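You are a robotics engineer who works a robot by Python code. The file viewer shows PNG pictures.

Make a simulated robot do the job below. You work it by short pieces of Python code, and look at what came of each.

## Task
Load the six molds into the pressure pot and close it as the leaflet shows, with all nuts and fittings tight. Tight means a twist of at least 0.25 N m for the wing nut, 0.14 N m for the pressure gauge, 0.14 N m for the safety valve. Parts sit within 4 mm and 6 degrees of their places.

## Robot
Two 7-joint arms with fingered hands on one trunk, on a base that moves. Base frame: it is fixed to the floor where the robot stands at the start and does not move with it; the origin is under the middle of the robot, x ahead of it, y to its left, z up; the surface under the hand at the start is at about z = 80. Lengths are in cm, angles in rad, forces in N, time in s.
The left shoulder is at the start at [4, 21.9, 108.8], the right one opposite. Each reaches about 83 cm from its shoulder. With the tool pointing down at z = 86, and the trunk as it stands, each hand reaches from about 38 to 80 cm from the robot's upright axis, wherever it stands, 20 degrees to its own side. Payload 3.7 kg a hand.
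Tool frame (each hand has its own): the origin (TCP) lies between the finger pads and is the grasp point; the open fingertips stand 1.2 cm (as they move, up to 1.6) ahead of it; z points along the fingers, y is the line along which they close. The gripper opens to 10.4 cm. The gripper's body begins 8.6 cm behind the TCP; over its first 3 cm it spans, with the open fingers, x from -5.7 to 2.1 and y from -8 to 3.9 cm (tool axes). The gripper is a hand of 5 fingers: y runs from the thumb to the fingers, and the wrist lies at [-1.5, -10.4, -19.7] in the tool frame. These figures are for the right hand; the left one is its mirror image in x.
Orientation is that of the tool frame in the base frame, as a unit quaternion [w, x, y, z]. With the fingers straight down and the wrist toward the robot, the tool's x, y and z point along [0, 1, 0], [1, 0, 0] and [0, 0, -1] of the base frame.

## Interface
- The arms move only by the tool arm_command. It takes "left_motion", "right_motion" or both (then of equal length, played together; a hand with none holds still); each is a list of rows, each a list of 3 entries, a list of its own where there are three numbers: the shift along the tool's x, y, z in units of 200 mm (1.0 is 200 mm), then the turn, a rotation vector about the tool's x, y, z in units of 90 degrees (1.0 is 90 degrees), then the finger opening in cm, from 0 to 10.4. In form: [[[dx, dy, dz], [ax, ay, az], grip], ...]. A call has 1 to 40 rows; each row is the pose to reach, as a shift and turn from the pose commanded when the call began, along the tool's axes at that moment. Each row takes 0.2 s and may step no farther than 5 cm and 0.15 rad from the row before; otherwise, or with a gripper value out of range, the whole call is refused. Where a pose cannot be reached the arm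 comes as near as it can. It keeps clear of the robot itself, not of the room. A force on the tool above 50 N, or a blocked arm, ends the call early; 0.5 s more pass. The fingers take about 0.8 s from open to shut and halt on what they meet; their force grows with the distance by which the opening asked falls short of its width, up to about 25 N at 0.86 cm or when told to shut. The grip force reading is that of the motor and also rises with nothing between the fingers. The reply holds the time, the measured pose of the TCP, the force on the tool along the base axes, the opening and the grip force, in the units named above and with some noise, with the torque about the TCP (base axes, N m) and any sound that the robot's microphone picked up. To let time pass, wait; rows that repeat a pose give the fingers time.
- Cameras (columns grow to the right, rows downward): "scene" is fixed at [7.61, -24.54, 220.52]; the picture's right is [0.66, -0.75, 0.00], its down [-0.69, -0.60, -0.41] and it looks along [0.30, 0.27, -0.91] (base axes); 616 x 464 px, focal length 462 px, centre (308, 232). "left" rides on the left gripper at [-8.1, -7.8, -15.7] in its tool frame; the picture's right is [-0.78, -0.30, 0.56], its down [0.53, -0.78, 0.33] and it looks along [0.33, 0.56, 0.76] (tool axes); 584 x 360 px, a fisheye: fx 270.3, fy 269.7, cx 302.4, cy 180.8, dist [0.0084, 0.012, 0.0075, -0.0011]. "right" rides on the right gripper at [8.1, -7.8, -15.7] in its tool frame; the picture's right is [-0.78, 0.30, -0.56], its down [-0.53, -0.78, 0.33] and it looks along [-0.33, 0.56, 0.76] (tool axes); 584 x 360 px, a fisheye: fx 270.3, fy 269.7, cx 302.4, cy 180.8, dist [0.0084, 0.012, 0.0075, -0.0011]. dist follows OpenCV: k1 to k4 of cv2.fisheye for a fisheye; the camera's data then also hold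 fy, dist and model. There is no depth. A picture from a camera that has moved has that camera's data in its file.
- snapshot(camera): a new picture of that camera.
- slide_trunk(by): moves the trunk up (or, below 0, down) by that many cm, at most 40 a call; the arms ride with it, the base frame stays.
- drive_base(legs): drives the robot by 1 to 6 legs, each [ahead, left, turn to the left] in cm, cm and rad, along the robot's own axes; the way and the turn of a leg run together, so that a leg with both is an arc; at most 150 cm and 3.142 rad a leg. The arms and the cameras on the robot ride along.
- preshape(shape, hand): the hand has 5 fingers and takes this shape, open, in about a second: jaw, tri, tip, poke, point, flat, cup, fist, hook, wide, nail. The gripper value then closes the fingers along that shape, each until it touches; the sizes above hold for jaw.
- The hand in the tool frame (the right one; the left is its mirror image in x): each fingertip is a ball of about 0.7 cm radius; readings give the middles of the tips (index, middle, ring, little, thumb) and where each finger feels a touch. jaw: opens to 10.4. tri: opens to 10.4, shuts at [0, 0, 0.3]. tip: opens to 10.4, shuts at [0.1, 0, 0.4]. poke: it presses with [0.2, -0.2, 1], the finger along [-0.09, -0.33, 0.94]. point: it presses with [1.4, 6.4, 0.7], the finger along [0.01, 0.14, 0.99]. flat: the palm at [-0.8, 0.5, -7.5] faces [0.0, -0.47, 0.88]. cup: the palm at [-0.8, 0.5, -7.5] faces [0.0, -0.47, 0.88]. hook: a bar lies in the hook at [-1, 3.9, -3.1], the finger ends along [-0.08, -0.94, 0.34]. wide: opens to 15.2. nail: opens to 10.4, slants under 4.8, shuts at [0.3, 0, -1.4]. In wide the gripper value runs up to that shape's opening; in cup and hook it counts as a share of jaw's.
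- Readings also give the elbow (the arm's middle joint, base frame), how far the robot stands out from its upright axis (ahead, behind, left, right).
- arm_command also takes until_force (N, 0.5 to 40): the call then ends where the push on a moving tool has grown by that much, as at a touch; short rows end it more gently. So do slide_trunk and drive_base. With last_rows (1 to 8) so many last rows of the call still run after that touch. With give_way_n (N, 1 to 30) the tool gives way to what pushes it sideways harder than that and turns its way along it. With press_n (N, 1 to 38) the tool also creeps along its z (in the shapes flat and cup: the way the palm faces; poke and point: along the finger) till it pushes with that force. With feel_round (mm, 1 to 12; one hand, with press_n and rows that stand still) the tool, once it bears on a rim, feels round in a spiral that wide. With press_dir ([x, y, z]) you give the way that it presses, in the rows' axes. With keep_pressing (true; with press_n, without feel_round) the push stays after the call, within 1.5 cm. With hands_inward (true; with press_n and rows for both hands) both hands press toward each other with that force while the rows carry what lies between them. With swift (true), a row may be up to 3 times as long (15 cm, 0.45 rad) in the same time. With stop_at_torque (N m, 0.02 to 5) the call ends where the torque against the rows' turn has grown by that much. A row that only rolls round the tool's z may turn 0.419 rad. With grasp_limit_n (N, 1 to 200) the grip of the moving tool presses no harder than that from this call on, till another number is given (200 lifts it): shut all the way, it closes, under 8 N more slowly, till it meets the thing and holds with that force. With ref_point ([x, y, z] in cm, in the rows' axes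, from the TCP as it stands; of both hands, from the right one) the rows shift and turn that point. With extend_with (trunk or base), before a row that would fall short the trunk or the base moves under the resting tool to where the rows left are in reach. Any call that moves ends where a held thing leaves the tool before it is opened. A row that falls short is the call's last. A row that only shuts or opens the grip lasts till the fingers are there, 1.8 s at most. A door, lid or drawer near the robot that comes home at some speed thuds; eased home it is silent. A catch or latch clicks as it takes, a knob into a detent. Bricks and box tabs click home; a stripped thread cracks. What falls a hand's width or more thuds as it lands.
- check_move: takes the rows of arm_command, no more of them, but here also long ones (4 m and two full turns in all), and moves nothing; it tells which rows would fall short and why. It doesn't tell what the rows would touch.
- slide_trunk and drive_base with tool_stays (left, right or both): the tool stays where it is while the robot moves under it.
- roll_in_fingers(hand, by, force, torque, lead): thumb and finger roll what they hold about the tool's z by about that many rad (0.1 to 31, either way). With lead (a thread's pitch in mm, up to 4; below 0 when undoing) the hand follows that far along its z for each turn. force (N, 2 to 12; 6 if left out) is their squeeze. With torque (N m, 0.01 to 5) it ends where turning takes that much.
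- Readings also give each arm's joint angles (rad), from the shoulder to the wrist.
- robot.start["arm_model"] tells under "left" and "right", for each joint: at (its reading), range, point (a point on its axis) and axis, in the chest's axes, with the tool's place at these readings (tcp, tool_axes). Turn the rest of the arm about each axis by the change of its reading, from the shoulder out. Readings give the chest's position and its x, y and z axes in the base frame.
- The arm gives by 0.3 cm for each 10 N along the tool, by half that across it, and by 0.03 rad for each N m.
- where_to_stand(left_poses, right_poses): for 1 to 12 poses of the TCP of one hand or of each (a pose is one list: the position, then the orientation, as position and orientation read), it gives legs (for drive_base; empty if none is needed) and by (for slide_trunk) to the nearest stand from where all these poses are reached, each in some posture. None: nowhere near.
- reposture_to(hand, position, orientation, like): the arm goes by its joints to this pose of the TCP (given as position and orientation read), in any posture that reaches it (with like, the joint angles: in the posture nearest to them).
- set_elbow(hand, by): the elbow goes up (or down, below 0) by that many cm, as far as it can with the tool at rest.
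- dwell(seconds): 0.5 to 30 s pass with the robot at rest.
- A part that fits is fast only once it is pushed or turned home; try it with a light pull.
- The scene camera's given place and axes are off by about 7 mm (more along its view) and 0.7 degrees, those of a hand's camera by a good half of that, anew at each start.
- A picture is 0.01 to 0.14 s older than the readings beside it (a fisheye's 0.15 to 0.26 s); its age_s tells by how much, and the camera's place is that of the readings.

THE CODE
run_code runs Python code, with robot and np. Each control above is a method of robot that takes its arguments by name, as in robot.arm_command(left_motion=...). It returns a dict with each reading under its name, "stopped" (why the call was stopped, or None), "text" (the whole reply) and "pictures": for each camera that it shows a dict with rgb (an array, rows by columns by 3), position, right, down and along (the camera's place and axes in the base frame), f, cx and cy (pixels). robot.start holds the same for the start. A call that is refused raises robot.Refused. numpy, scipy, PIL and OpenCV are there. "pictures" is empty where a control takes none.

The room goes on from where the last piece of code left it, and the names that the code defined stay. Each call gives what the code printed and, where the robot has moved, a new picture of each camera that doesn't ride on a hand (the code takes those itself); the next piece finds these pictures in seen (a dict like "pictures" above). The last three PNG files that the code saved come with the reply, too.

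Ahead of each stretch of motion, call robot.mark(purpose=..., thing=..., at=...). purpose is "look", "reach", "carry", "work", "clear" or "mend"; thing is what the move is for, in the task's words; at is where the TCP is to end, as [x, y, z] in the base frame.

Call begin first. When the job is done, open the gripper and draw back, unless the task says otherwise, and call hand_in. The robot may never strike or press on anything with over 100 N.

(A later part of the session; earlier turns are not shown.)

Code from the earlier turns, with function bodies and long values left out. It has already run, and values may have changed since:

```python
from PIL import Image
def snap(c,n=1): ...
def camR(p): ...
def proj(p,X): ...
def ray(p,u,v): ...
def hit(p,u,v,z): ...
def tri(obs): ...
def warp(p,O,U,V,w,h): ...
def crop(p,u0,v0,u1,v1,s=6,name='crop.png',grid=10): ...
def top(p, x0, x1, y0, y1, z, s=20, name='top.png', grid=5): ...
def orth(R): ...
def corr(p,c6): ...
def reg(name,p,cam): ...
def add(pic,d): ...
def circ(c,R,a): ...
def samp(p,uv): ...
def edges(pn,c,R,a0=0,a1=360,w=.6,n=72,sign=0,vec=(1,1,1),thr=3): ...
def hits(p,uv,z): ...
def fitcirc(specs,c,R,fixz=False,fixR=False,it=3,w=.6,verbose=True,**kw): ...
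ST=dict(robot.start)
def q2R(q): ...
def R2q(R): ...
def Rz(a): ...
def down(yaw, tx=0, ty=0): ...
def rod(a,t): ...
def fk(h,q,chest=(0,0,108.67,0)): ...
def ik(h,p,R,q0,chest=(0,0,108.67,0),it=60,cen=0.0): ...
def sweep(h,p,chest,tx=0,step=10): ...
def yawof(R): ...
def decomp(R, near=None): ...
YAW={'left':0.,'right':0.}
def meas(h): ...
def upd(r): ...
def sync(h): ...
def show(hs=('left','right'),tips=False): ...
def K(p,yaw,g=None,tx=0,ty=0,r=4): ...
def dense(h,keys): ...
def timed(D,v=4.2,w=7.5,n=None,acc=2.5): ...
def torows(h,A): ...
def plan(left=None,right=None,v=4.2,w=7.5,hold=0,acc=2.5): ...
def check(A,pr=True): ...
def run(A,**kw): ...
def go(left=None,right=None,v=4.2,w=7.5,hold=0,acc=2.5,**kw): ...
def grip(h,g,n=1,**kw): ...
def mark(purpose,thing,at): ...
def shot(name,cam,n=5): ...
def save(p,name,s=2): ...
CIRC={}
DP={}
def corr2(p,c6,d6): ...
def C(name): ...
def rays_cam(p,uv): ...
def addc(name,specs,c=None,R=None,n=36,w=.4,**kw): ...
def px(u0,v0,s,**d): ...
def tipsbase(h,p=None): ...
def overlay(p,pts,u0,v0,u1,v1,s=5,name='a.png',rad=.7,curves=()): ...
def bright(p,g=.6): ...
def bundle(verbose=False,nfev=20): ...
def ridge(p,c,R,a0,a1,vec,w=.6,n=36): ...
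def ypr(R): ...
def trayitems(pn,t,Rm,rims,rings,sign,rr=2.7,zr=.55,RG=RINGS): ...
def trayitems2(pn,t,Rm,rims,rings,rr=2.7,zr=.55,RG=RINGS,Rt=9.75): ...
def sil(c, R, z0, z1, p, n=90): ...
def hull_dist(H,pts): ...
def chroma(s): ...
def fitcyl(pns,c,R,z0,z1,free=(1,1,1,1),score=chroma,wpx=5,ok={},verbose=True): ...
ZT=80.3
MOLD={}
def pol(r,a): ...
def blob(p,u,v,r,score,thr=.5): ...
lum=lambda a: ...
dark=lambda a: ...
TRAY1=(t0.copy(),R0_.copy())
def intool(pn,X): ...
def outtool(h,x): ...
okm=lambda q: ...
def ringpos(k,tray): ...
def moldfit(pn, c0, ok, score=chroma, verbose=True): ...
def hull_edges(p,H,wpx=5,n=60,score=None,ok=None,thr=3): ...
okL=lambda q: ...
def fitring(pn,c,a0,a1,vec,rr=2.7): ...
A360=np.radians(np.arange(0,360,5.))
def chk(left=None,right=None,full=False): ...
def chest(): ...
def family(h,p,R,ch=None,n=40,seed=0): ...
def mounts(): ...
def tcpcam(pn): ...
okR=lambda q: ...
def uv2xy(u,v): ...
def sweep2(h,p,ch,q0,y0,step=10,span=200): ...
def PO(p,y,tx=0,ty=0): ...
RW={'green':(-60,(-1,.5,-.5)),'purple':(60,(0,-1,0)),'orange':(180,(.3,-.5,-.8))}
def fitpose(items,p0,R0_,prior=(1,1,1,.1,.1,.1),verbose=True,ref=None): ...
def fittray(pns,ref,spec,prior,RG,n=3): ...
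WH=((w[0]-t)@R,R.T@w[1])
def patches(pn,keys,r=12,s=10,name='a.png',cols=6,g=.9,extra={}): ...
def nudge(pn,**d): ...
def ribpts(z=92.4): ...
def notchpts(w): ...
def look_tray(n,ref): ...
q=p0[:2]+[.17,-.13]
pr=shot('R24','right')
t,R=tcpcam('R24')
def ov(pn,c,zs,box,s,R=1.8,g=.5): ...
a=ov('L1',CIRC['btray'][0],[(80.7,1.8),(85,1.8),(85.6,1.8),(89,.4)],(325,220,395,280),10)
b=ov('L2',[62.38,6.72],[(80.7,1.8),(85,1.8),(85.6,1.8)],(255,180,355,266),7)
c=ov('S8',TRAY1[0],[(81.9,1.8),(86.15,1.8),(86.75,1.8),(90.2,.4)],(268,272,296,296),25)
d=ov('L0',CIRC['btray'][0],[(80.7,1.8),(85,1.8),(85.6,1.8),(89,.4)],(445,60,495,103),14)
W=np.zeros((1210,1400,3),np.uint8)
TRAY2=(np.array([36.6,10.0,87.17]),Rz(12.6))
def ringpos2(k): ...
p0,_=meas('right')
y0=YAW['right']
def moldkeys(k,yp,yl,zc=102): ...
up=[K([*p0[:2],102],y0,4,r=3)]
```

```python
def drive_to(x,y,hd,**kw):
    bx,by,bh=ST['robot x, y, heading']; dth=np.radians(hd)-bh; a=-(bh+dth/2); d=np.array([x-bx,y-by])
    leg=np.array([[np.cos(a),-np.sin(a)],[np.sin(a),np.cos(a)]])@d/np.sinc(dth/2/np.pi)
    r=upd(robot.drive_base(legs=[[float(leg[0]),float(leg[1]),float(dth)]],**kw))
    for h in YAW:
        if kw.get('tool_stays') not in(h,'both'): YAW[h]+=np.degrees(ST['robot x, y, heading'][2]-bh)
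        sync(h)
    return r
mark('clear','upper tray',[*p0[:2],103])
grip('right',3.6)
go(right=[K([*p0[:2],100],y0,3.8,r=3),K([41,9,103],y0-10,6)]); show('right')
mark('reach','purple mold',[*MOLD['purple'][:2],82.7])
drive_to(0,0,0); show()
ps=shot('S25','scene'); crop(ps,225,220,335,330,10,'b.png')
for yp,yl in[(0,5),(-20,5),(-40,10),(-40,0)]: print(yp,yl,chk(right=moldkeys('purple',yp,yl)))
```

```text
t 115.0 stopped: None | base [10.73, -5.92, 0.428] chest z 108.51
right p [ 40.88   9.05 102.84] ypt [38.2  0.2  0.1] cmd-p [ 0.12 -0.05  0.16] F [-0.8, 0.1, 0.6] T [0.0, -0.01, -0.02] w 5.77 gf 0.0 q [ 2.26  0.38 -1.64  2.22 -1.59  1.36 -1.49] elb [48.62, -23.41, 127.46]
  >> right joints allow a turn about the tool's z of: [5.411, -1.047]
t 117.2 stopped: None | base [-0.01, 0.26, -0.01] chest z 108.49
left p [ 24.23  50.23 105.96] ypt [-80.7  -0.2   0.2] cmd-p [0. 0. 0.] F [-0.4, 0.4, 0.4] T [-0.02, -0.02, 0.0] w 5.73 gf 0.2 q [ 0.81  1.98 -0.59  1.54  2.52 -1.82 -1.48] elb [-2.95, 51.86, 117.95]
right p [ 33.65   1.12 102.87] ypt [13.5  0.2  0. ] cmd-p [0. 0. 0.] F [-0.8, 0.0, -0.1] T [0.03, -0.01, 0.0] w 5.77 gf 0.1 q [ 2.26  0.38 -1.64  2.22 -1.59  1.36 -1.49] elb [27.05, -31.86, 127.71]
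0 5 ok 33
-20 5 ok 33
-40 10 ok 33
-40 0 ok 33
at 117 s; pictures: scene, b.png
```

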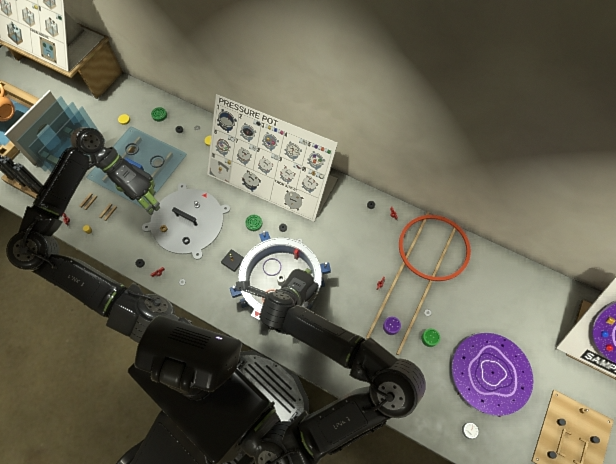

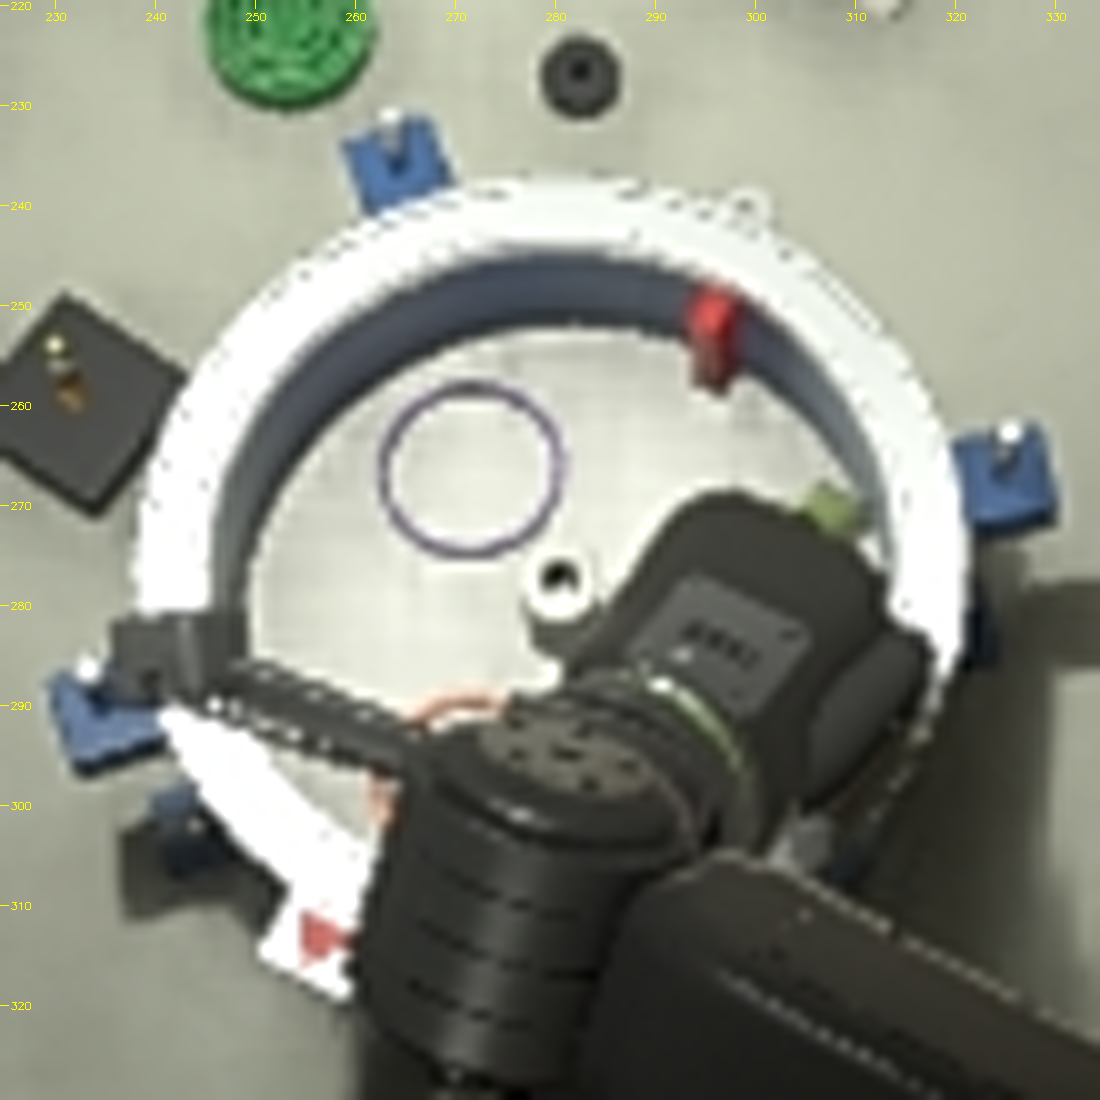

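```python
pr=shot('R25','right'); save(pr,'c.png')
TRAY2=fittray(['S25'],TRAY2,{'S25':([(30,130,-1)],[('purple',0,360)])},(1,1,.02,.001,.001,.01),RW)
def approach(h,keys,pn,k):
    r=chk(**{h:keys}); 
    if not r.startswith('ok'): print(r); return None
    mark('reach',k+' mold',[*MOLD[k][:2],82.7]); go(**{h:keys}); show(h)
    shot(pn,h); x=fitcyl([pn],MOLD[k],2.4,ZT,83.55,free=(1,1,0,0),score=None); d=x[:2]-tcpcam(pn)[0][:2]; print('delta',d); return d
def pickmold(h,d,yw):
    sync(h); p0,_=meas(h); go(**{h:[K([*(p0[:2]+d),82.7],yw,6.4)]},v=3); grip(h,0,grasp_limit_n=14); show(h); sync(h); return meas(h)[0][2]
def overring(h,k,keys,pn,zg):
    tg=ringpos2(k); r=chk(**{h:keys})
    if not r.startswith('ok'): print(r); return None
    mark('carry',k+' mold',[*tg[:2],89.6]); go(**{h:keys},v=3.8); show(h)
    pr=shot(pn,h); save(bright(pr,.9),'a.png')
    t,R=tcpcam(pn); c0=t+R@np.array([0,0,zg-ZT]); x=moldfit(pn,c0,okR,None); c0[:2]=x[:2]; print('in tool',(c0-t)@R)
    rg=fitring(pn,tg+[0,0,.5],0,360,RW[k][1]); print('prior',tg,'delta',rg-c0)
    overlay(bright(pr,.8),[],210,180,340,290,10,'b.png',curves=[circ(c0,2.4,A360),circ(c0+[0,0,3.25],2.4,A360),circ(rg,2.7,A360)])
    return (rg-c0)[:2]
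m=MOLD['purple']; sync('right')
d=approach('right',[K([44,-14,102],8,6.4,r=6),K([*m[:2],96],3,6.6,r=3),K([*m[:2],90.5],3,6.6)],'R26','purple')
if d is not None and np.abs(d).max()<1:
    zg=pickmold('right',d,3); p0,_=meas('right'); tg=ringpos2('purple')
    dd=overring('right','purple',[K([*p0[:2],102],3,0,r=5),K([*tg[:2],102],3,0,r=3),K([*tg[:2],97],3,0)],'R27',zg)
```

```text
[(72, 0.12, 0.16), (36, -0.13, 0.3)]
[36.73 10.05 87.17] [12.8 -0.  -0. ]
t 119.6 stopped: None | base [-0.01, 0.26, -0.01] chest z 108.67
right p [ 49.7  -22.81  90.19] ypt [ 3.1 -0.   0.3] cmd-p [-0.01 -0.13  0.31] F [0.9, -0.3, 0.3] T [-0.02, -0.03, 0.03] w 6.32 gf 0.1 q [ 1.9   1.01 -1.94  2.03 -2.02  1.06 -2.04] elb [20.87, -48.01, 114.2]
  >> right joints allow a turn about the tool's z of: [5.585, -0.524]
cyl [ 49.3  -22.54   2.4   83.55] [(60, -0.36, 0.36)]
delta [-0.16  0.17]
t 123.2 stopped: None | base [-0.01, 0.26, -0.01] chest z 108.4
right p [ 49.42 -22.95  82.98] ypt [ 3.2 -0.3 -0.2] cmd-p [ 0.12  0.31 -0.28] F [-1.0, -0.8, 0.6] T [0.04, 0.0, 0.0] w 4.17 gf 14.3 q [ 1.76  0.99 -2.02  2.02 -2.24  0.96 -1.9 ] elb [22.14, -47.36, 111.21]
  >> left_mean force: [0.11, 0.0, 0.15]
  >> right_mean force: [0.12, -0.12, 0.25]
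  >> right_touch: [[0.81, 2.4, 0.41], [-0.67, 2.43, 0.41], -, -, [-0.04, -2.35, 0.34]]
  >> right joints allow a turn about the tool's z of: [5.411, -0.524]
t 127.5 stopped: None | base [-0.01, 0.26, -0.01] chest z 108.54
right p [38.79 15.85 96.81] ypt [ 2.6  0.4 -0.2] cmd-p [-0.34 -0.26  0.19] F [-0.1, -1.3, -0.5] T [0.02, -0.02, -0.02] w 4.12 gf 13.6 q [ 1.96 -0.15 -1.62  1.67 -1.83  1.55 -1.36] elb [32.54, -15.29, 120.04]
  >> right_touch: [[0.7, 2.43, 0.45], [-0.73, 2.44, 0.41], -, -, [0.02, -2.4, 0.3]]
  >> right joints allow a turn about the tool's z of: [0.698, -1.222]
cyl [38.85 16.    2.4  97.34] [(27, -0.01, 0.24)]
in tool [-0.01  0.1   2.68]
ring [38.4  15.6  87.67] 20 0.046
prior [38.45 15.59 87.17] delta [-0.45 -0.4  -6.42]
at 127 s; pictures: scene, c.png, a.png, b.png
```

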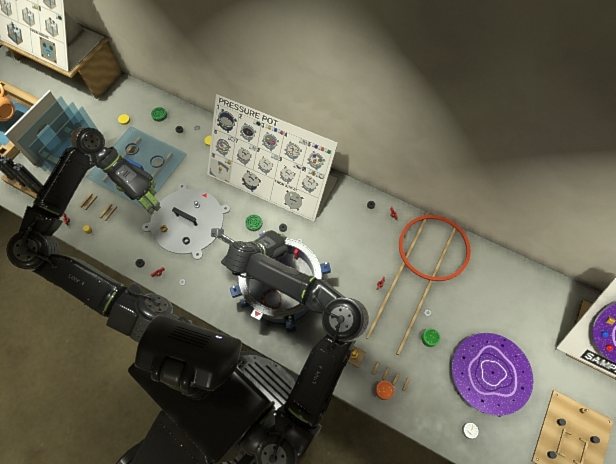

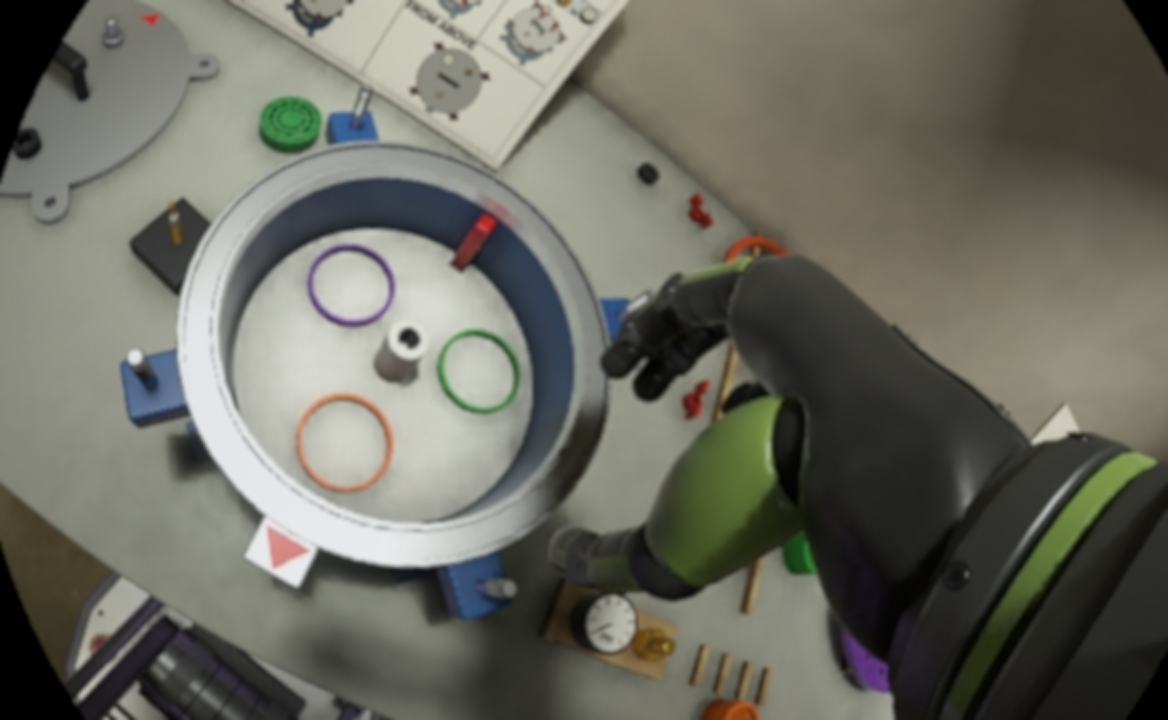

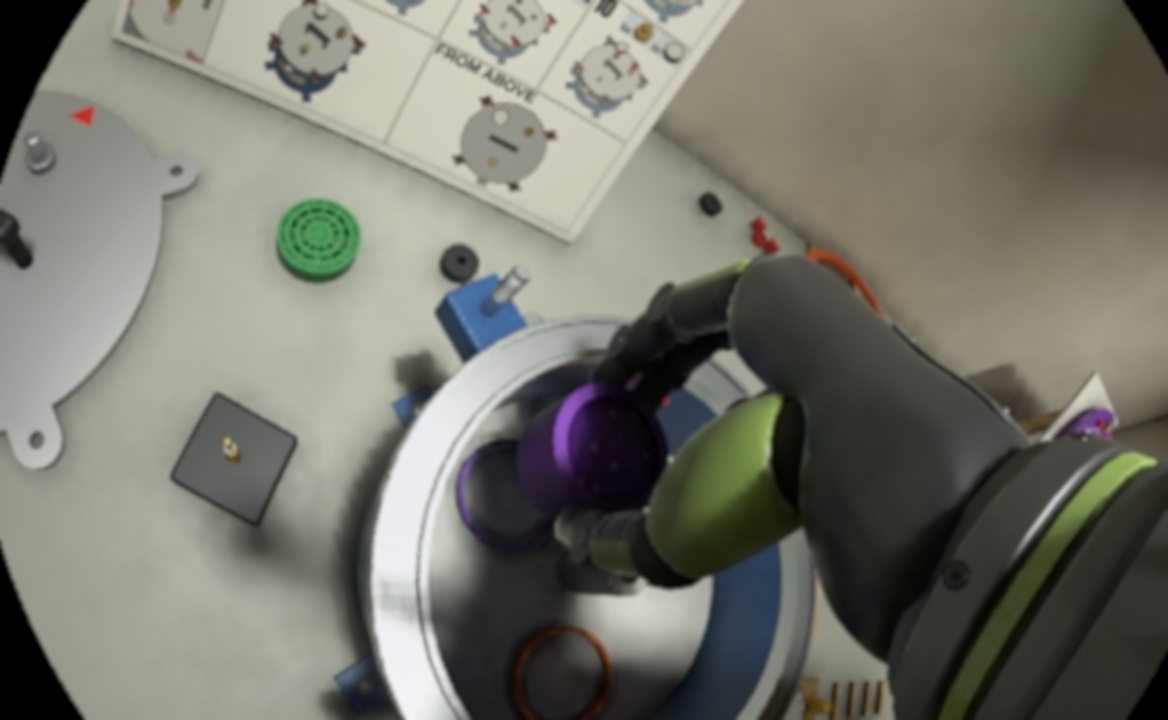

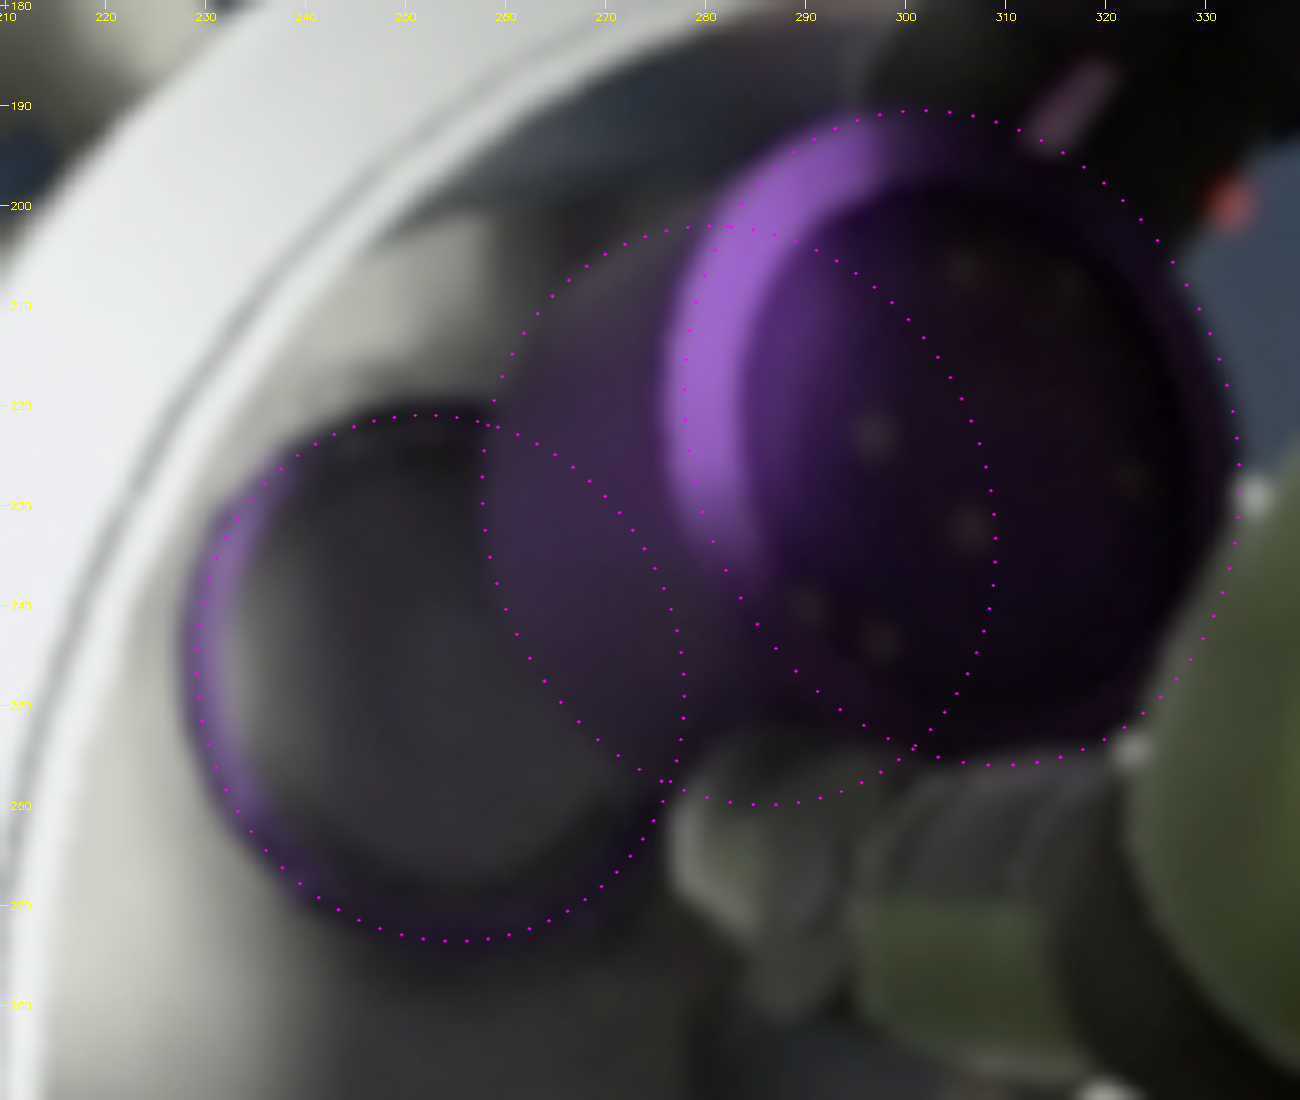

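```python
def setdown(h,d,zseat,f=3):
    sync(h); p0,_=meas(h); y0=YAW[h]; q=p0[:2]+d
    go(**{h:[K([*q,zseat+4],y0,0,r=1),K([*q,zseat-.6],y0,0)]},v=1.2,until_force=f); show(h); print('expected seat',zseat,'aim',q)
setdown('right',np.array([-.42,-.40]),zg-ZT+87.17)
pr=shot('R28','right'); save(bright(pr,.7),'a.png')
```

```text
t 131.3 stopped: stopped in row 9 (right hand): the force on the tool changed by as much as was asked; the commanded pose now lies on the row's line, as far along as the tool got | base [-0.01, 0.26, -0.01] chest z 108.61
right p [38.34 15.5  89.88] ypt [2.6 0.2 0. ] cmd-p [0. 0. 0.] F [0.9, 0.0, -0.4] T [-0.02, 0.0, -0.03] w 4.16 gf 13.9 q [ 1.69 -0.15 -1.63  1.74 -2.09  1.64 -1.31] elb [34.74, -15.59, 112.27]
  >> right_touch: [[0.84, 2.43, 0.44], [-0.77, 2.46, 0.43], -, -, [0.02, -2.37, 0.3]]
  >> right joints allow a turn about the tool's z of: [0.698, -1.222]
  >> stopped in row 9 (right hand): the force on the tool changed by as much as was asked; the commanded pose now lies on the row's line, as far along as the tool got
expected seat 89.85000000000001 aim [38.37 15.45]
at 131 s; pictures: scene, a.png
```

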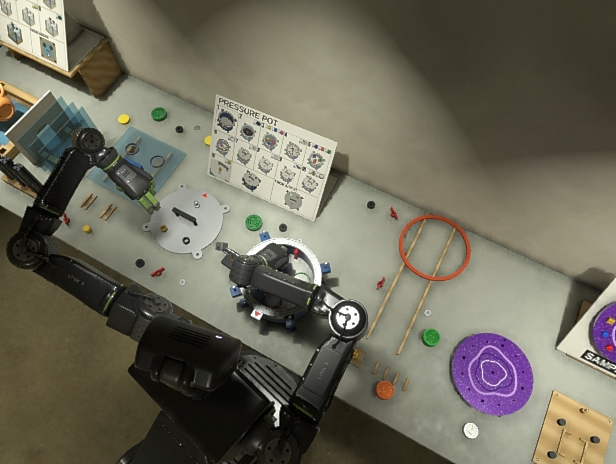

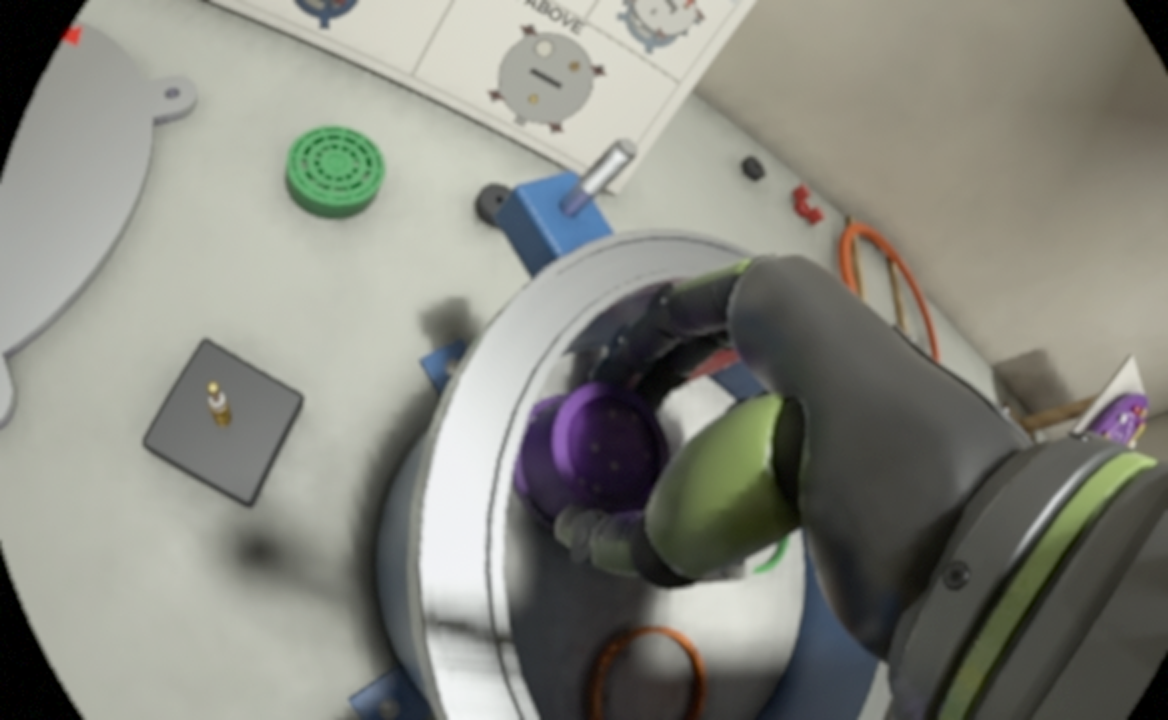

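```python
sync('right'); p0,_=meas('right'); y0=YAW['right']; up=[K([*p0[:2],102],y0,5.7,r=3)]
for k,opts in dict(orange=[(20,92),(30,95),(-60,92),(60,92)],green=[(-30,-108),(-60,-108),(-90,-112)]).items():
    for yp,yl in opts: print(k,yp,yl,chk(right=up+moldkeys(k,yp,yl,101.7)))
for yp,yl in[(-120,-245),(-150,-245),(-180,-250),(-210,-240),(-120,-80),(-100,-85)]:
    print('green then orange',yp,yl,chk(right=up+[K([44,-10,102],-60),K([*ringpos2('green')[:2],101.7],-105)]+moldkeys('orange',yp,yl,101.7)))
```

```text
orange 20 92 right rows 34-40/40 from [31.  9. 97. 92.] to [ 31.   9. 102.  92.] (row 34: joint 7 at its end (1 is at the shoulder); short by 3.2 cm and 0.035 rad; another post
orange 30 95 right rows 16-40/40 from [ 33. -32.  95.  30.] to [ 31.   9. 102.  95.] (row 16: joint 7 at its end (1 is at the shoulder); short by 0.9 cm and 0.0 rad; another postur
orange -60 92 right rows 24-40/40 from [ 33. -18. 102.  -7.] to [ 31.   9. 102.  92.] (row 24: joint 4 at its end (1 is at the shoulder); short by 2.0 cm and 0.14 rad; another postu
orange 60 92 right rows 14-40/40 from [ 34. -26. 100.  53.] to [ 31.   9. 102.  92.] (row 14: joint 7 at its end (1 is at the shoulder); short by 3.9 cm and 0.087 rad; another post
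green -30 -108 right rows 39-40/40 from [  41.    6.  101. -108.] to [  41.    6.  102. -108.] (row 39: the arm would meet the robot's body; short by 0.4 cm and 0.0 rad; the last pose is in 
green -60 -108 right rows 39-40/40 from [  41.    6.  101. -108.] to [  41.    6.  102. -108.] (row 39: the arm would meet the robot's body; short by 0.3 cm and 0.0 rad; the last pose is in 
green -90 -112 right rows 39-40/40 from [  41.    6.  101. -112.] to [  41.    6.  102. -112.] (row 39: the arm would meet the robot's body; short by 1.0 cm and 0.0 rad; the last pose is in 
green then orange -120 -245 right rows 30-40/40 from [  32.  -12.  102. -183.] to [  31.    9.  102. -245.] (row 30: joint 6, 7 at its end (1 is at the shoulder); short by 0.8 cm and 1.798 rad; another p
green then orange -150 -245 right rows 29-40/40 from [  32.  -17.  102. -184.] to [  31.    9.  102. -245.] (row 29: joint 4 at its end (1 is at the shoulder); short by 3.6 cm and 3.334 rad; another post
green then orange -180 -250 right rows 22-40/40 from [  33.  -32.   96. -180.] to [  31.    9.  102. -250.] (row 22: joint 4 at its end (1 is at the shoulder); short by 2.5 cm and 3.665 rad; another post
green then orange -210 -240 right rows 21-40/40 from [  35.  -25.  100. -191.] to [  31.    9.  102. -240.] (row 21: joint 7 at its end (1 is at the shoulder); short by 2.0 cm and 2.182 rad; another post
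green then orange -120 -80 ok 52
green then orange -100 -85 ok 52
at 131 s; pictures: scene
```

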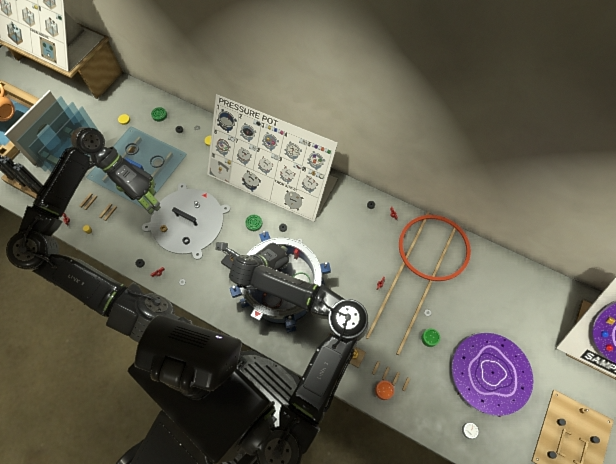

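```python
m=MOLD['green']; tg=ringpos2('green')
mark('clear','purple mold',[*p0[:2],102]); grip('right',5.7)
d=approach('right',up+[K([47,-14,102],-30,6.4,r=10),K([*m[:2],97],-60,6.6,r=3),K([*m[:2],90.5],-60,6.6)],'R29','green')
ps=shot('S29','scene'); crop(ps,225,220,335,330,10,'c.png')
if d is not None and np.abs(d).max()<1:
    zg=pickmold('right',d,-60); p0,_=meas('right')
    dd=overring('right','green',[K([*p0[:2],100],-62,0,r=6),K([45,-10,102],-85,0,r=8),K([*tg[:2],101.5],-100,0,r=3),K([*tg[:2],96.5],-108,0)],'R30',zg)
```

```text
t 136.8 stopped: None | base [-0.01, 0.26, -0.01] chest z 108.54
right p [ 54.43 -33.7   90.62] ypt [-60.    0.2   0.3] cmd-p [-0.06 -0.01 -0.12] F [-0.3, 0.0, -0.1] T [-0.05, -0.01, 0.0] w 6.47 gf 0.0 q [ 1.8   0.85 -1.84  1.66 -2.05  1.63 -1.31] elb [25.59, -44.49, 112.92]
  >> right joints allow a turn about the tool's z of: [1.745, -1.396]
cyl [ 54.45 -33.59   2.4   83.55] [(60, -0.05, 0.17)]
delta [-0.02  0.06]
t 140.0 stopped: None | base [-0.01, 0.26, -0.01] chest z 108.54
right p [ 54.5  -33.73  82.49] ypt [-59.7  -0.1   0.1] cmd-p [-0.09  0.09  0.21] F [-0.6, -0.2, 0.1] T [0.02, -0.01, -0.03] w 4.29 gf 14.4 q [ 1.65  0.83 -1.89  1.64 -2.16  1.51 -1.21] elb [26.57, -44.06, 109.94]
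  >> left_mean force: [0.0, -0.04, 0.13]
  >> right_mean force: [0.12, 0.12, 0.07]
  >> right_touch: [[0.77, 2.38, 0.44], [-0.67, 2.44, 0.39], -, -, [-0.14, -2.44, 0.29]]
  >> right joints allow a turn about the tool's z of: [1.745, -1.396]
t 144.9 stopped: None | base [-0.01, 0.26, -0.01] chest z 108.41
right p [40.68  5.75 96.55] ypt [-108.2   -0.2   -0.1] cmd-p [-0.01  0.05 -0.05] F [-0.6, -0.2, -0.4] T [-0.01, -0.02, 0.01] w 4.24 gf 13.2 q [ 2.05 -0.32 -1.99  1.06 -0.92  2.   -0.07] elb [30.41, -10.42, 121.69]
  >> right_touch: [[0.82, 2.21, 0.3], [-0.73, 2.22, 0.31], -, -, [0.05, -2.53, 0.36]]
  >> right joints allow a turn about the tool's z of: [3.665, -3.142]
cyl [40.83  5.96  2.4  97.67] [(31, -0.36, 0.5)]
in tool [ 0.12 -0.16  2.19]
ring [40.68  5.78 87.67] 20 0.021
prior [40.67  5.8  87.17] delta [-0.15 -0.18 -6.75]
at 145 s; pictures: scene, c.png, a.png, b.png
```

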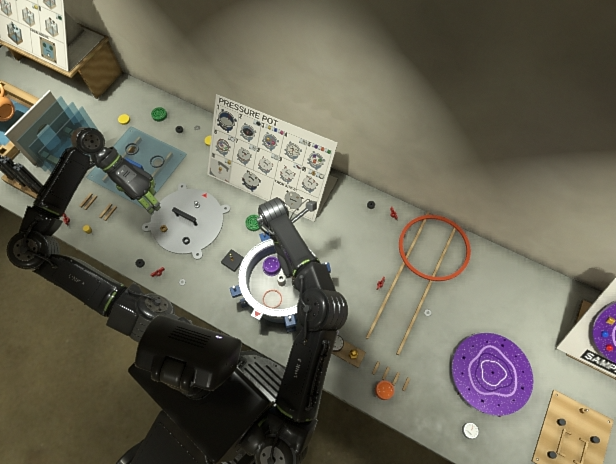

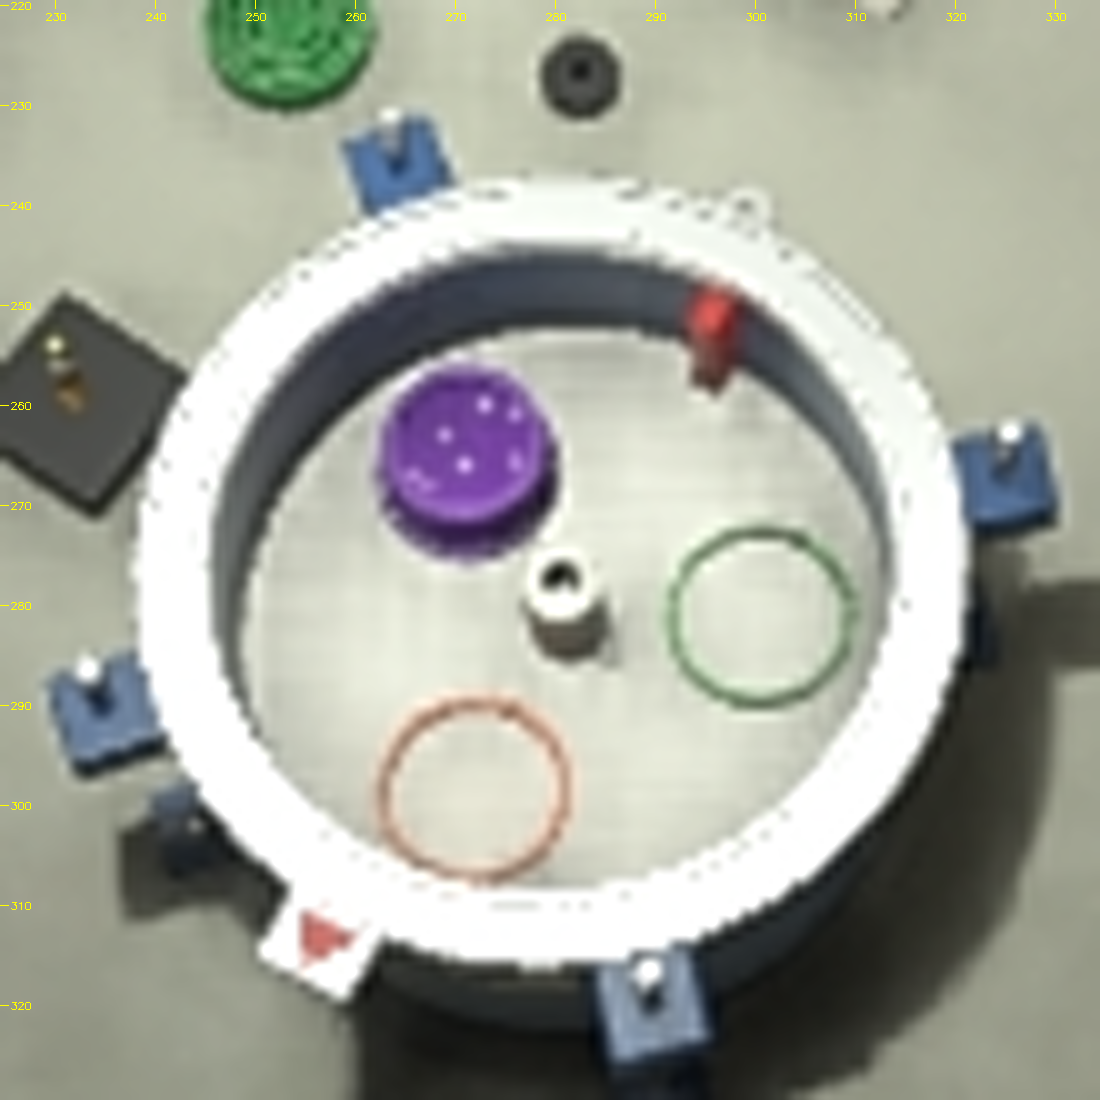

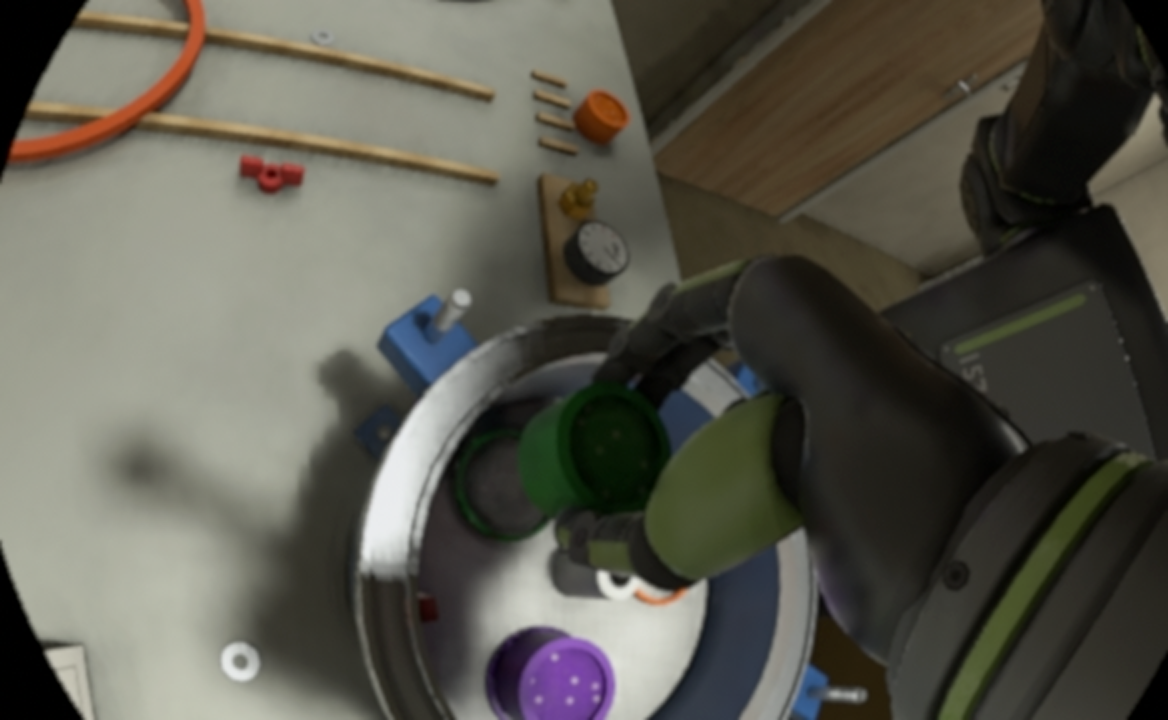

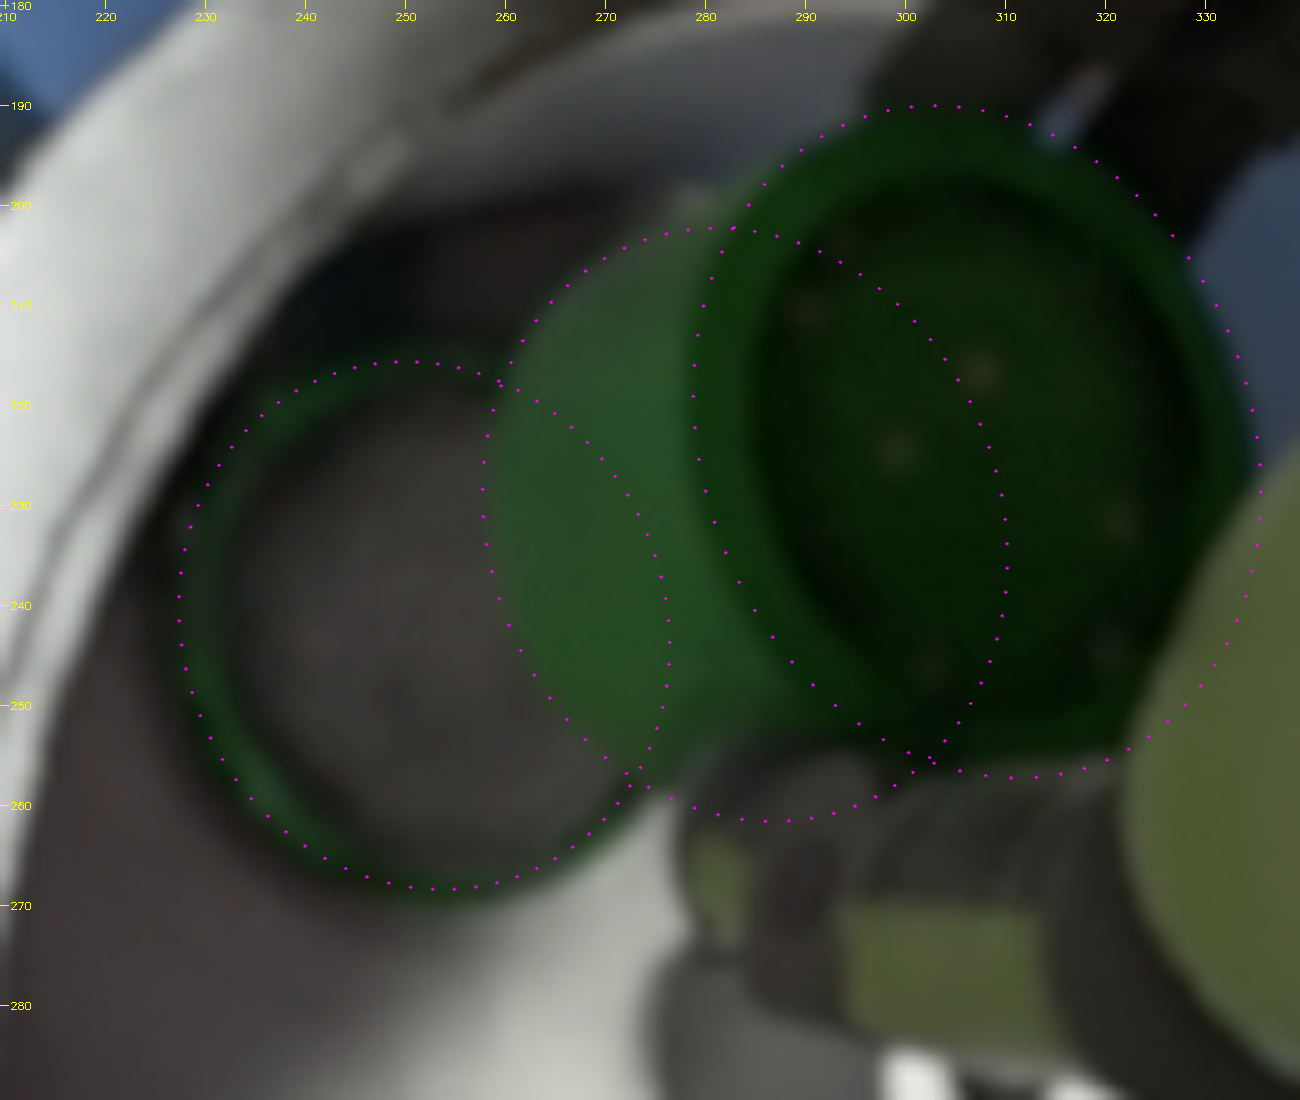

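```python
setdown('right',np.array([-.14,-.16]),zg-ZT+87.17)
pr=shot('R31','right'); save(bright(pr,.7),'a.png')
sync('right'); p0,_=meas('right'); y0=YAW['right']; m=MOLD['orange']; tg=ringpos2('orange')
up=[K([*p0[:2],95],y0,5.7,r=2),K([*p0[:2],101.3],y0+8,5.7,r=3)]
for yp in(-95,-110,-125):
  for yl in(-78,-88):
    ks=up+[K([42,-16,101],-100,6.4,ty=-6,r=10),K([*m[:2],95],yp,6.6,ty=-12,r=3),K([*m[:2],82.9],yp,6.6,ty=-12,r=0),K([*m[:2],96],yp,6.6,ty=-12),K([38,-12,102],-95,6.6,ty=-12,r=8),K([*tg[:2],101.7],yl,6.6,ty=-12,r=3),K([*tg[:2],89.7],yl,6.6,ty=-12,r=0),K([*tg[:2],101],yl,6.6,ty=-12)]
    print(yp,yl,chk(right=ks))
```

```text
t 148.2 stopped: stopped in row 7 (right hand): the force on the tool changed by as much as was asked; the commanded pose now lies on the row's line, as far along as the tool got | base [-0.01, 0.26, -0.01] chest z 108.42
right p [40.54  5.71 90.71] ypt [-108.3   -0.1    0.2] cmd-p [0. 0. 0.] F [-0.1, 0.8, 0.6] T [-0.04, -0.02, -0.01] w 4.23 gf 14.0 q [ 1.86 -0.28 -1.89  1.12 -1.11  1.99  0.05] elb [32.65, -11.46, 116.38]
  >> right_touch: [[0.82, 2.29, 0.31], [-0.61, 2.28, 0.48], -, -, [0.0, -2.53, 0.36]]
  >> right joints allow a turn about the tool's z of: [3.491, -3.142]
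  >> stopped in row 7 (right hand): the force on the tool changed by as much as was asked; the commanded pose now lies on the row's line, as far along as the tool got
expected seat 89.36 aim [40.54  5.59]
-95 -78 right rows 36-37/37 from [ 31.   9. 100. -78.] to [ 31.   9. 101. -78.] (row 36: the arm would meet the robot's body; short by 0.3 cm and 0.0 rad; the last pose is in 
-95 -88 right rows 36-37/37 from [ 31.   9. 100. -88.] to [ 31.   9. 101. -88.] (row 36: the arm would meet the robot's body; short by 0.4 cm and 0.0 rad; the last pose is in 
-110 -78 right rows 36-37/37 from [ 31.   9. 100. -78.] to [ 31.   9. 101. -78.] (row 36: the arm would meet the robot's body; short by 0.3 cm and 0.0 rad; the last pose is in 
-110 -88 right rows 36-37/37 from [ 31.   9. 100. -88.] to [ 31.   9. 101. -88.] (row 36: the arm would meet the robot's body; short by 0.5 cm and 0.0 rad; the last pose is in 
-125 -78 right rows 36-37/37 from [ 31.   9. 100. -78.] to [ 31.   9. 101. -78.] (row 36: the arm would meet the robot's body; short by 0.3 cm and 0.0 rad; the last pose is in 
-125 -88 right rows 36-37/37 from [ 31.   9. 100. -88.] to [ 31.   9. 101. -88.] (row 36: the arm would meet the robot's body; short by 0.5 cm and 0.0 rad; the last pose is in
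at 148 s; pictures: scene, a.png
```

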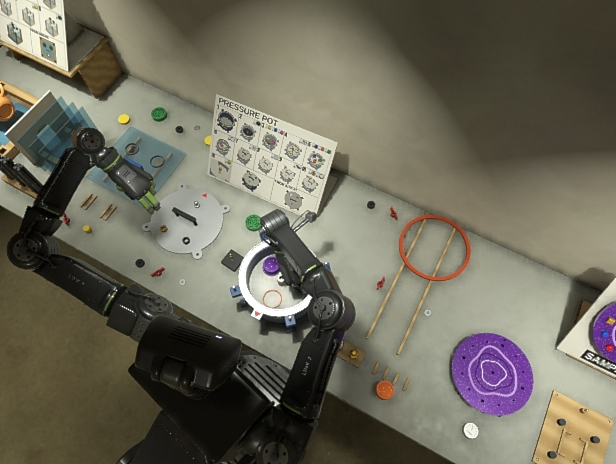

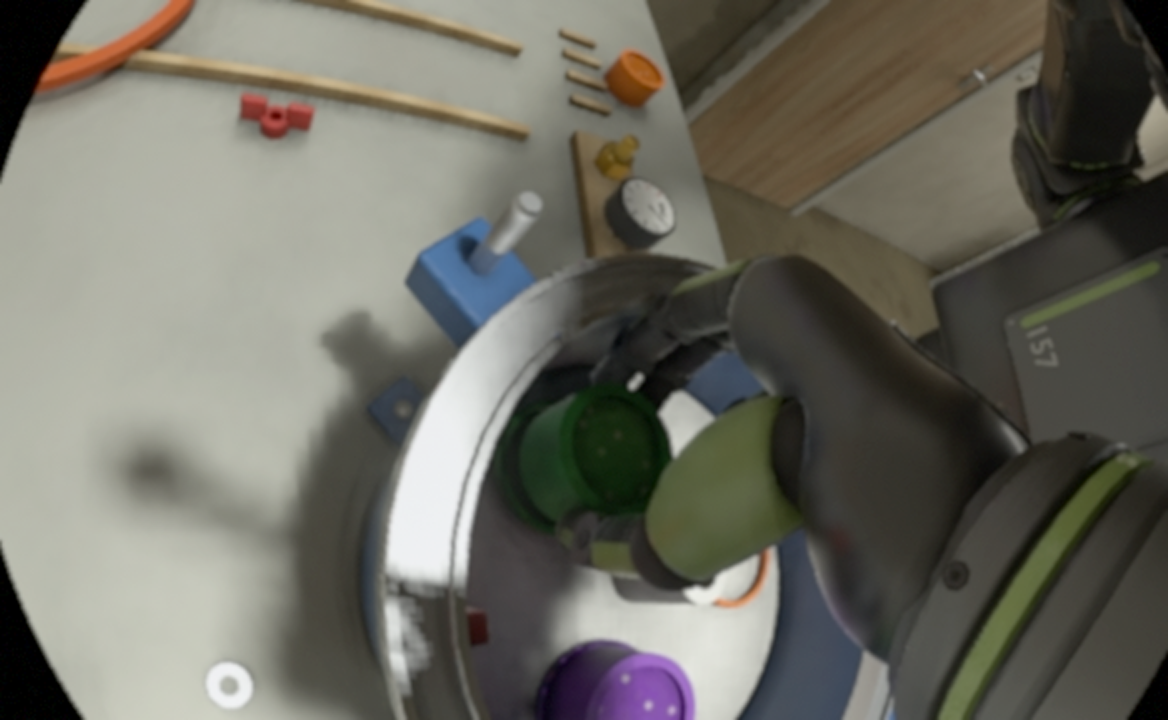

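```python
t,R=tcpcam('R31'); c0=t+R@np.array([0.1,-.15,zg-ZT]); tg=ringpos2('green'); print(c0,tg)
x=moldfit('R31',c0,okR,None); c0[:2]=x[:2]
overlay(bright(pr,.5),[],230,170,400,320,8,'b.png',curves=[circ(c0,2.4,A360),circ(tg+[0,0,.5],2.7,A360)])
ps=shot('S31','scene'); crop(ps,225,220,335,330,10,'c.png'); pl=shot('L31','left'); save(pl,'a.png'); print(ST['right_fingertips'])
```

```text
[40.72  5.83 88.55] [40.67  5.8  87.17]
cyl [40.7   5.83  2.4  91.8 ] [(21, -0.41, 0.41)]
[[0.94, 2.83, 0.4], [-0.91, 2.76, 0.41], [-2.52, -0.41, -6.61], [-3.7, -0.64, -7.15], [0.0, -2.93, 0.25]]
at 148 s; pictures: b.png, c.png, a.png
```

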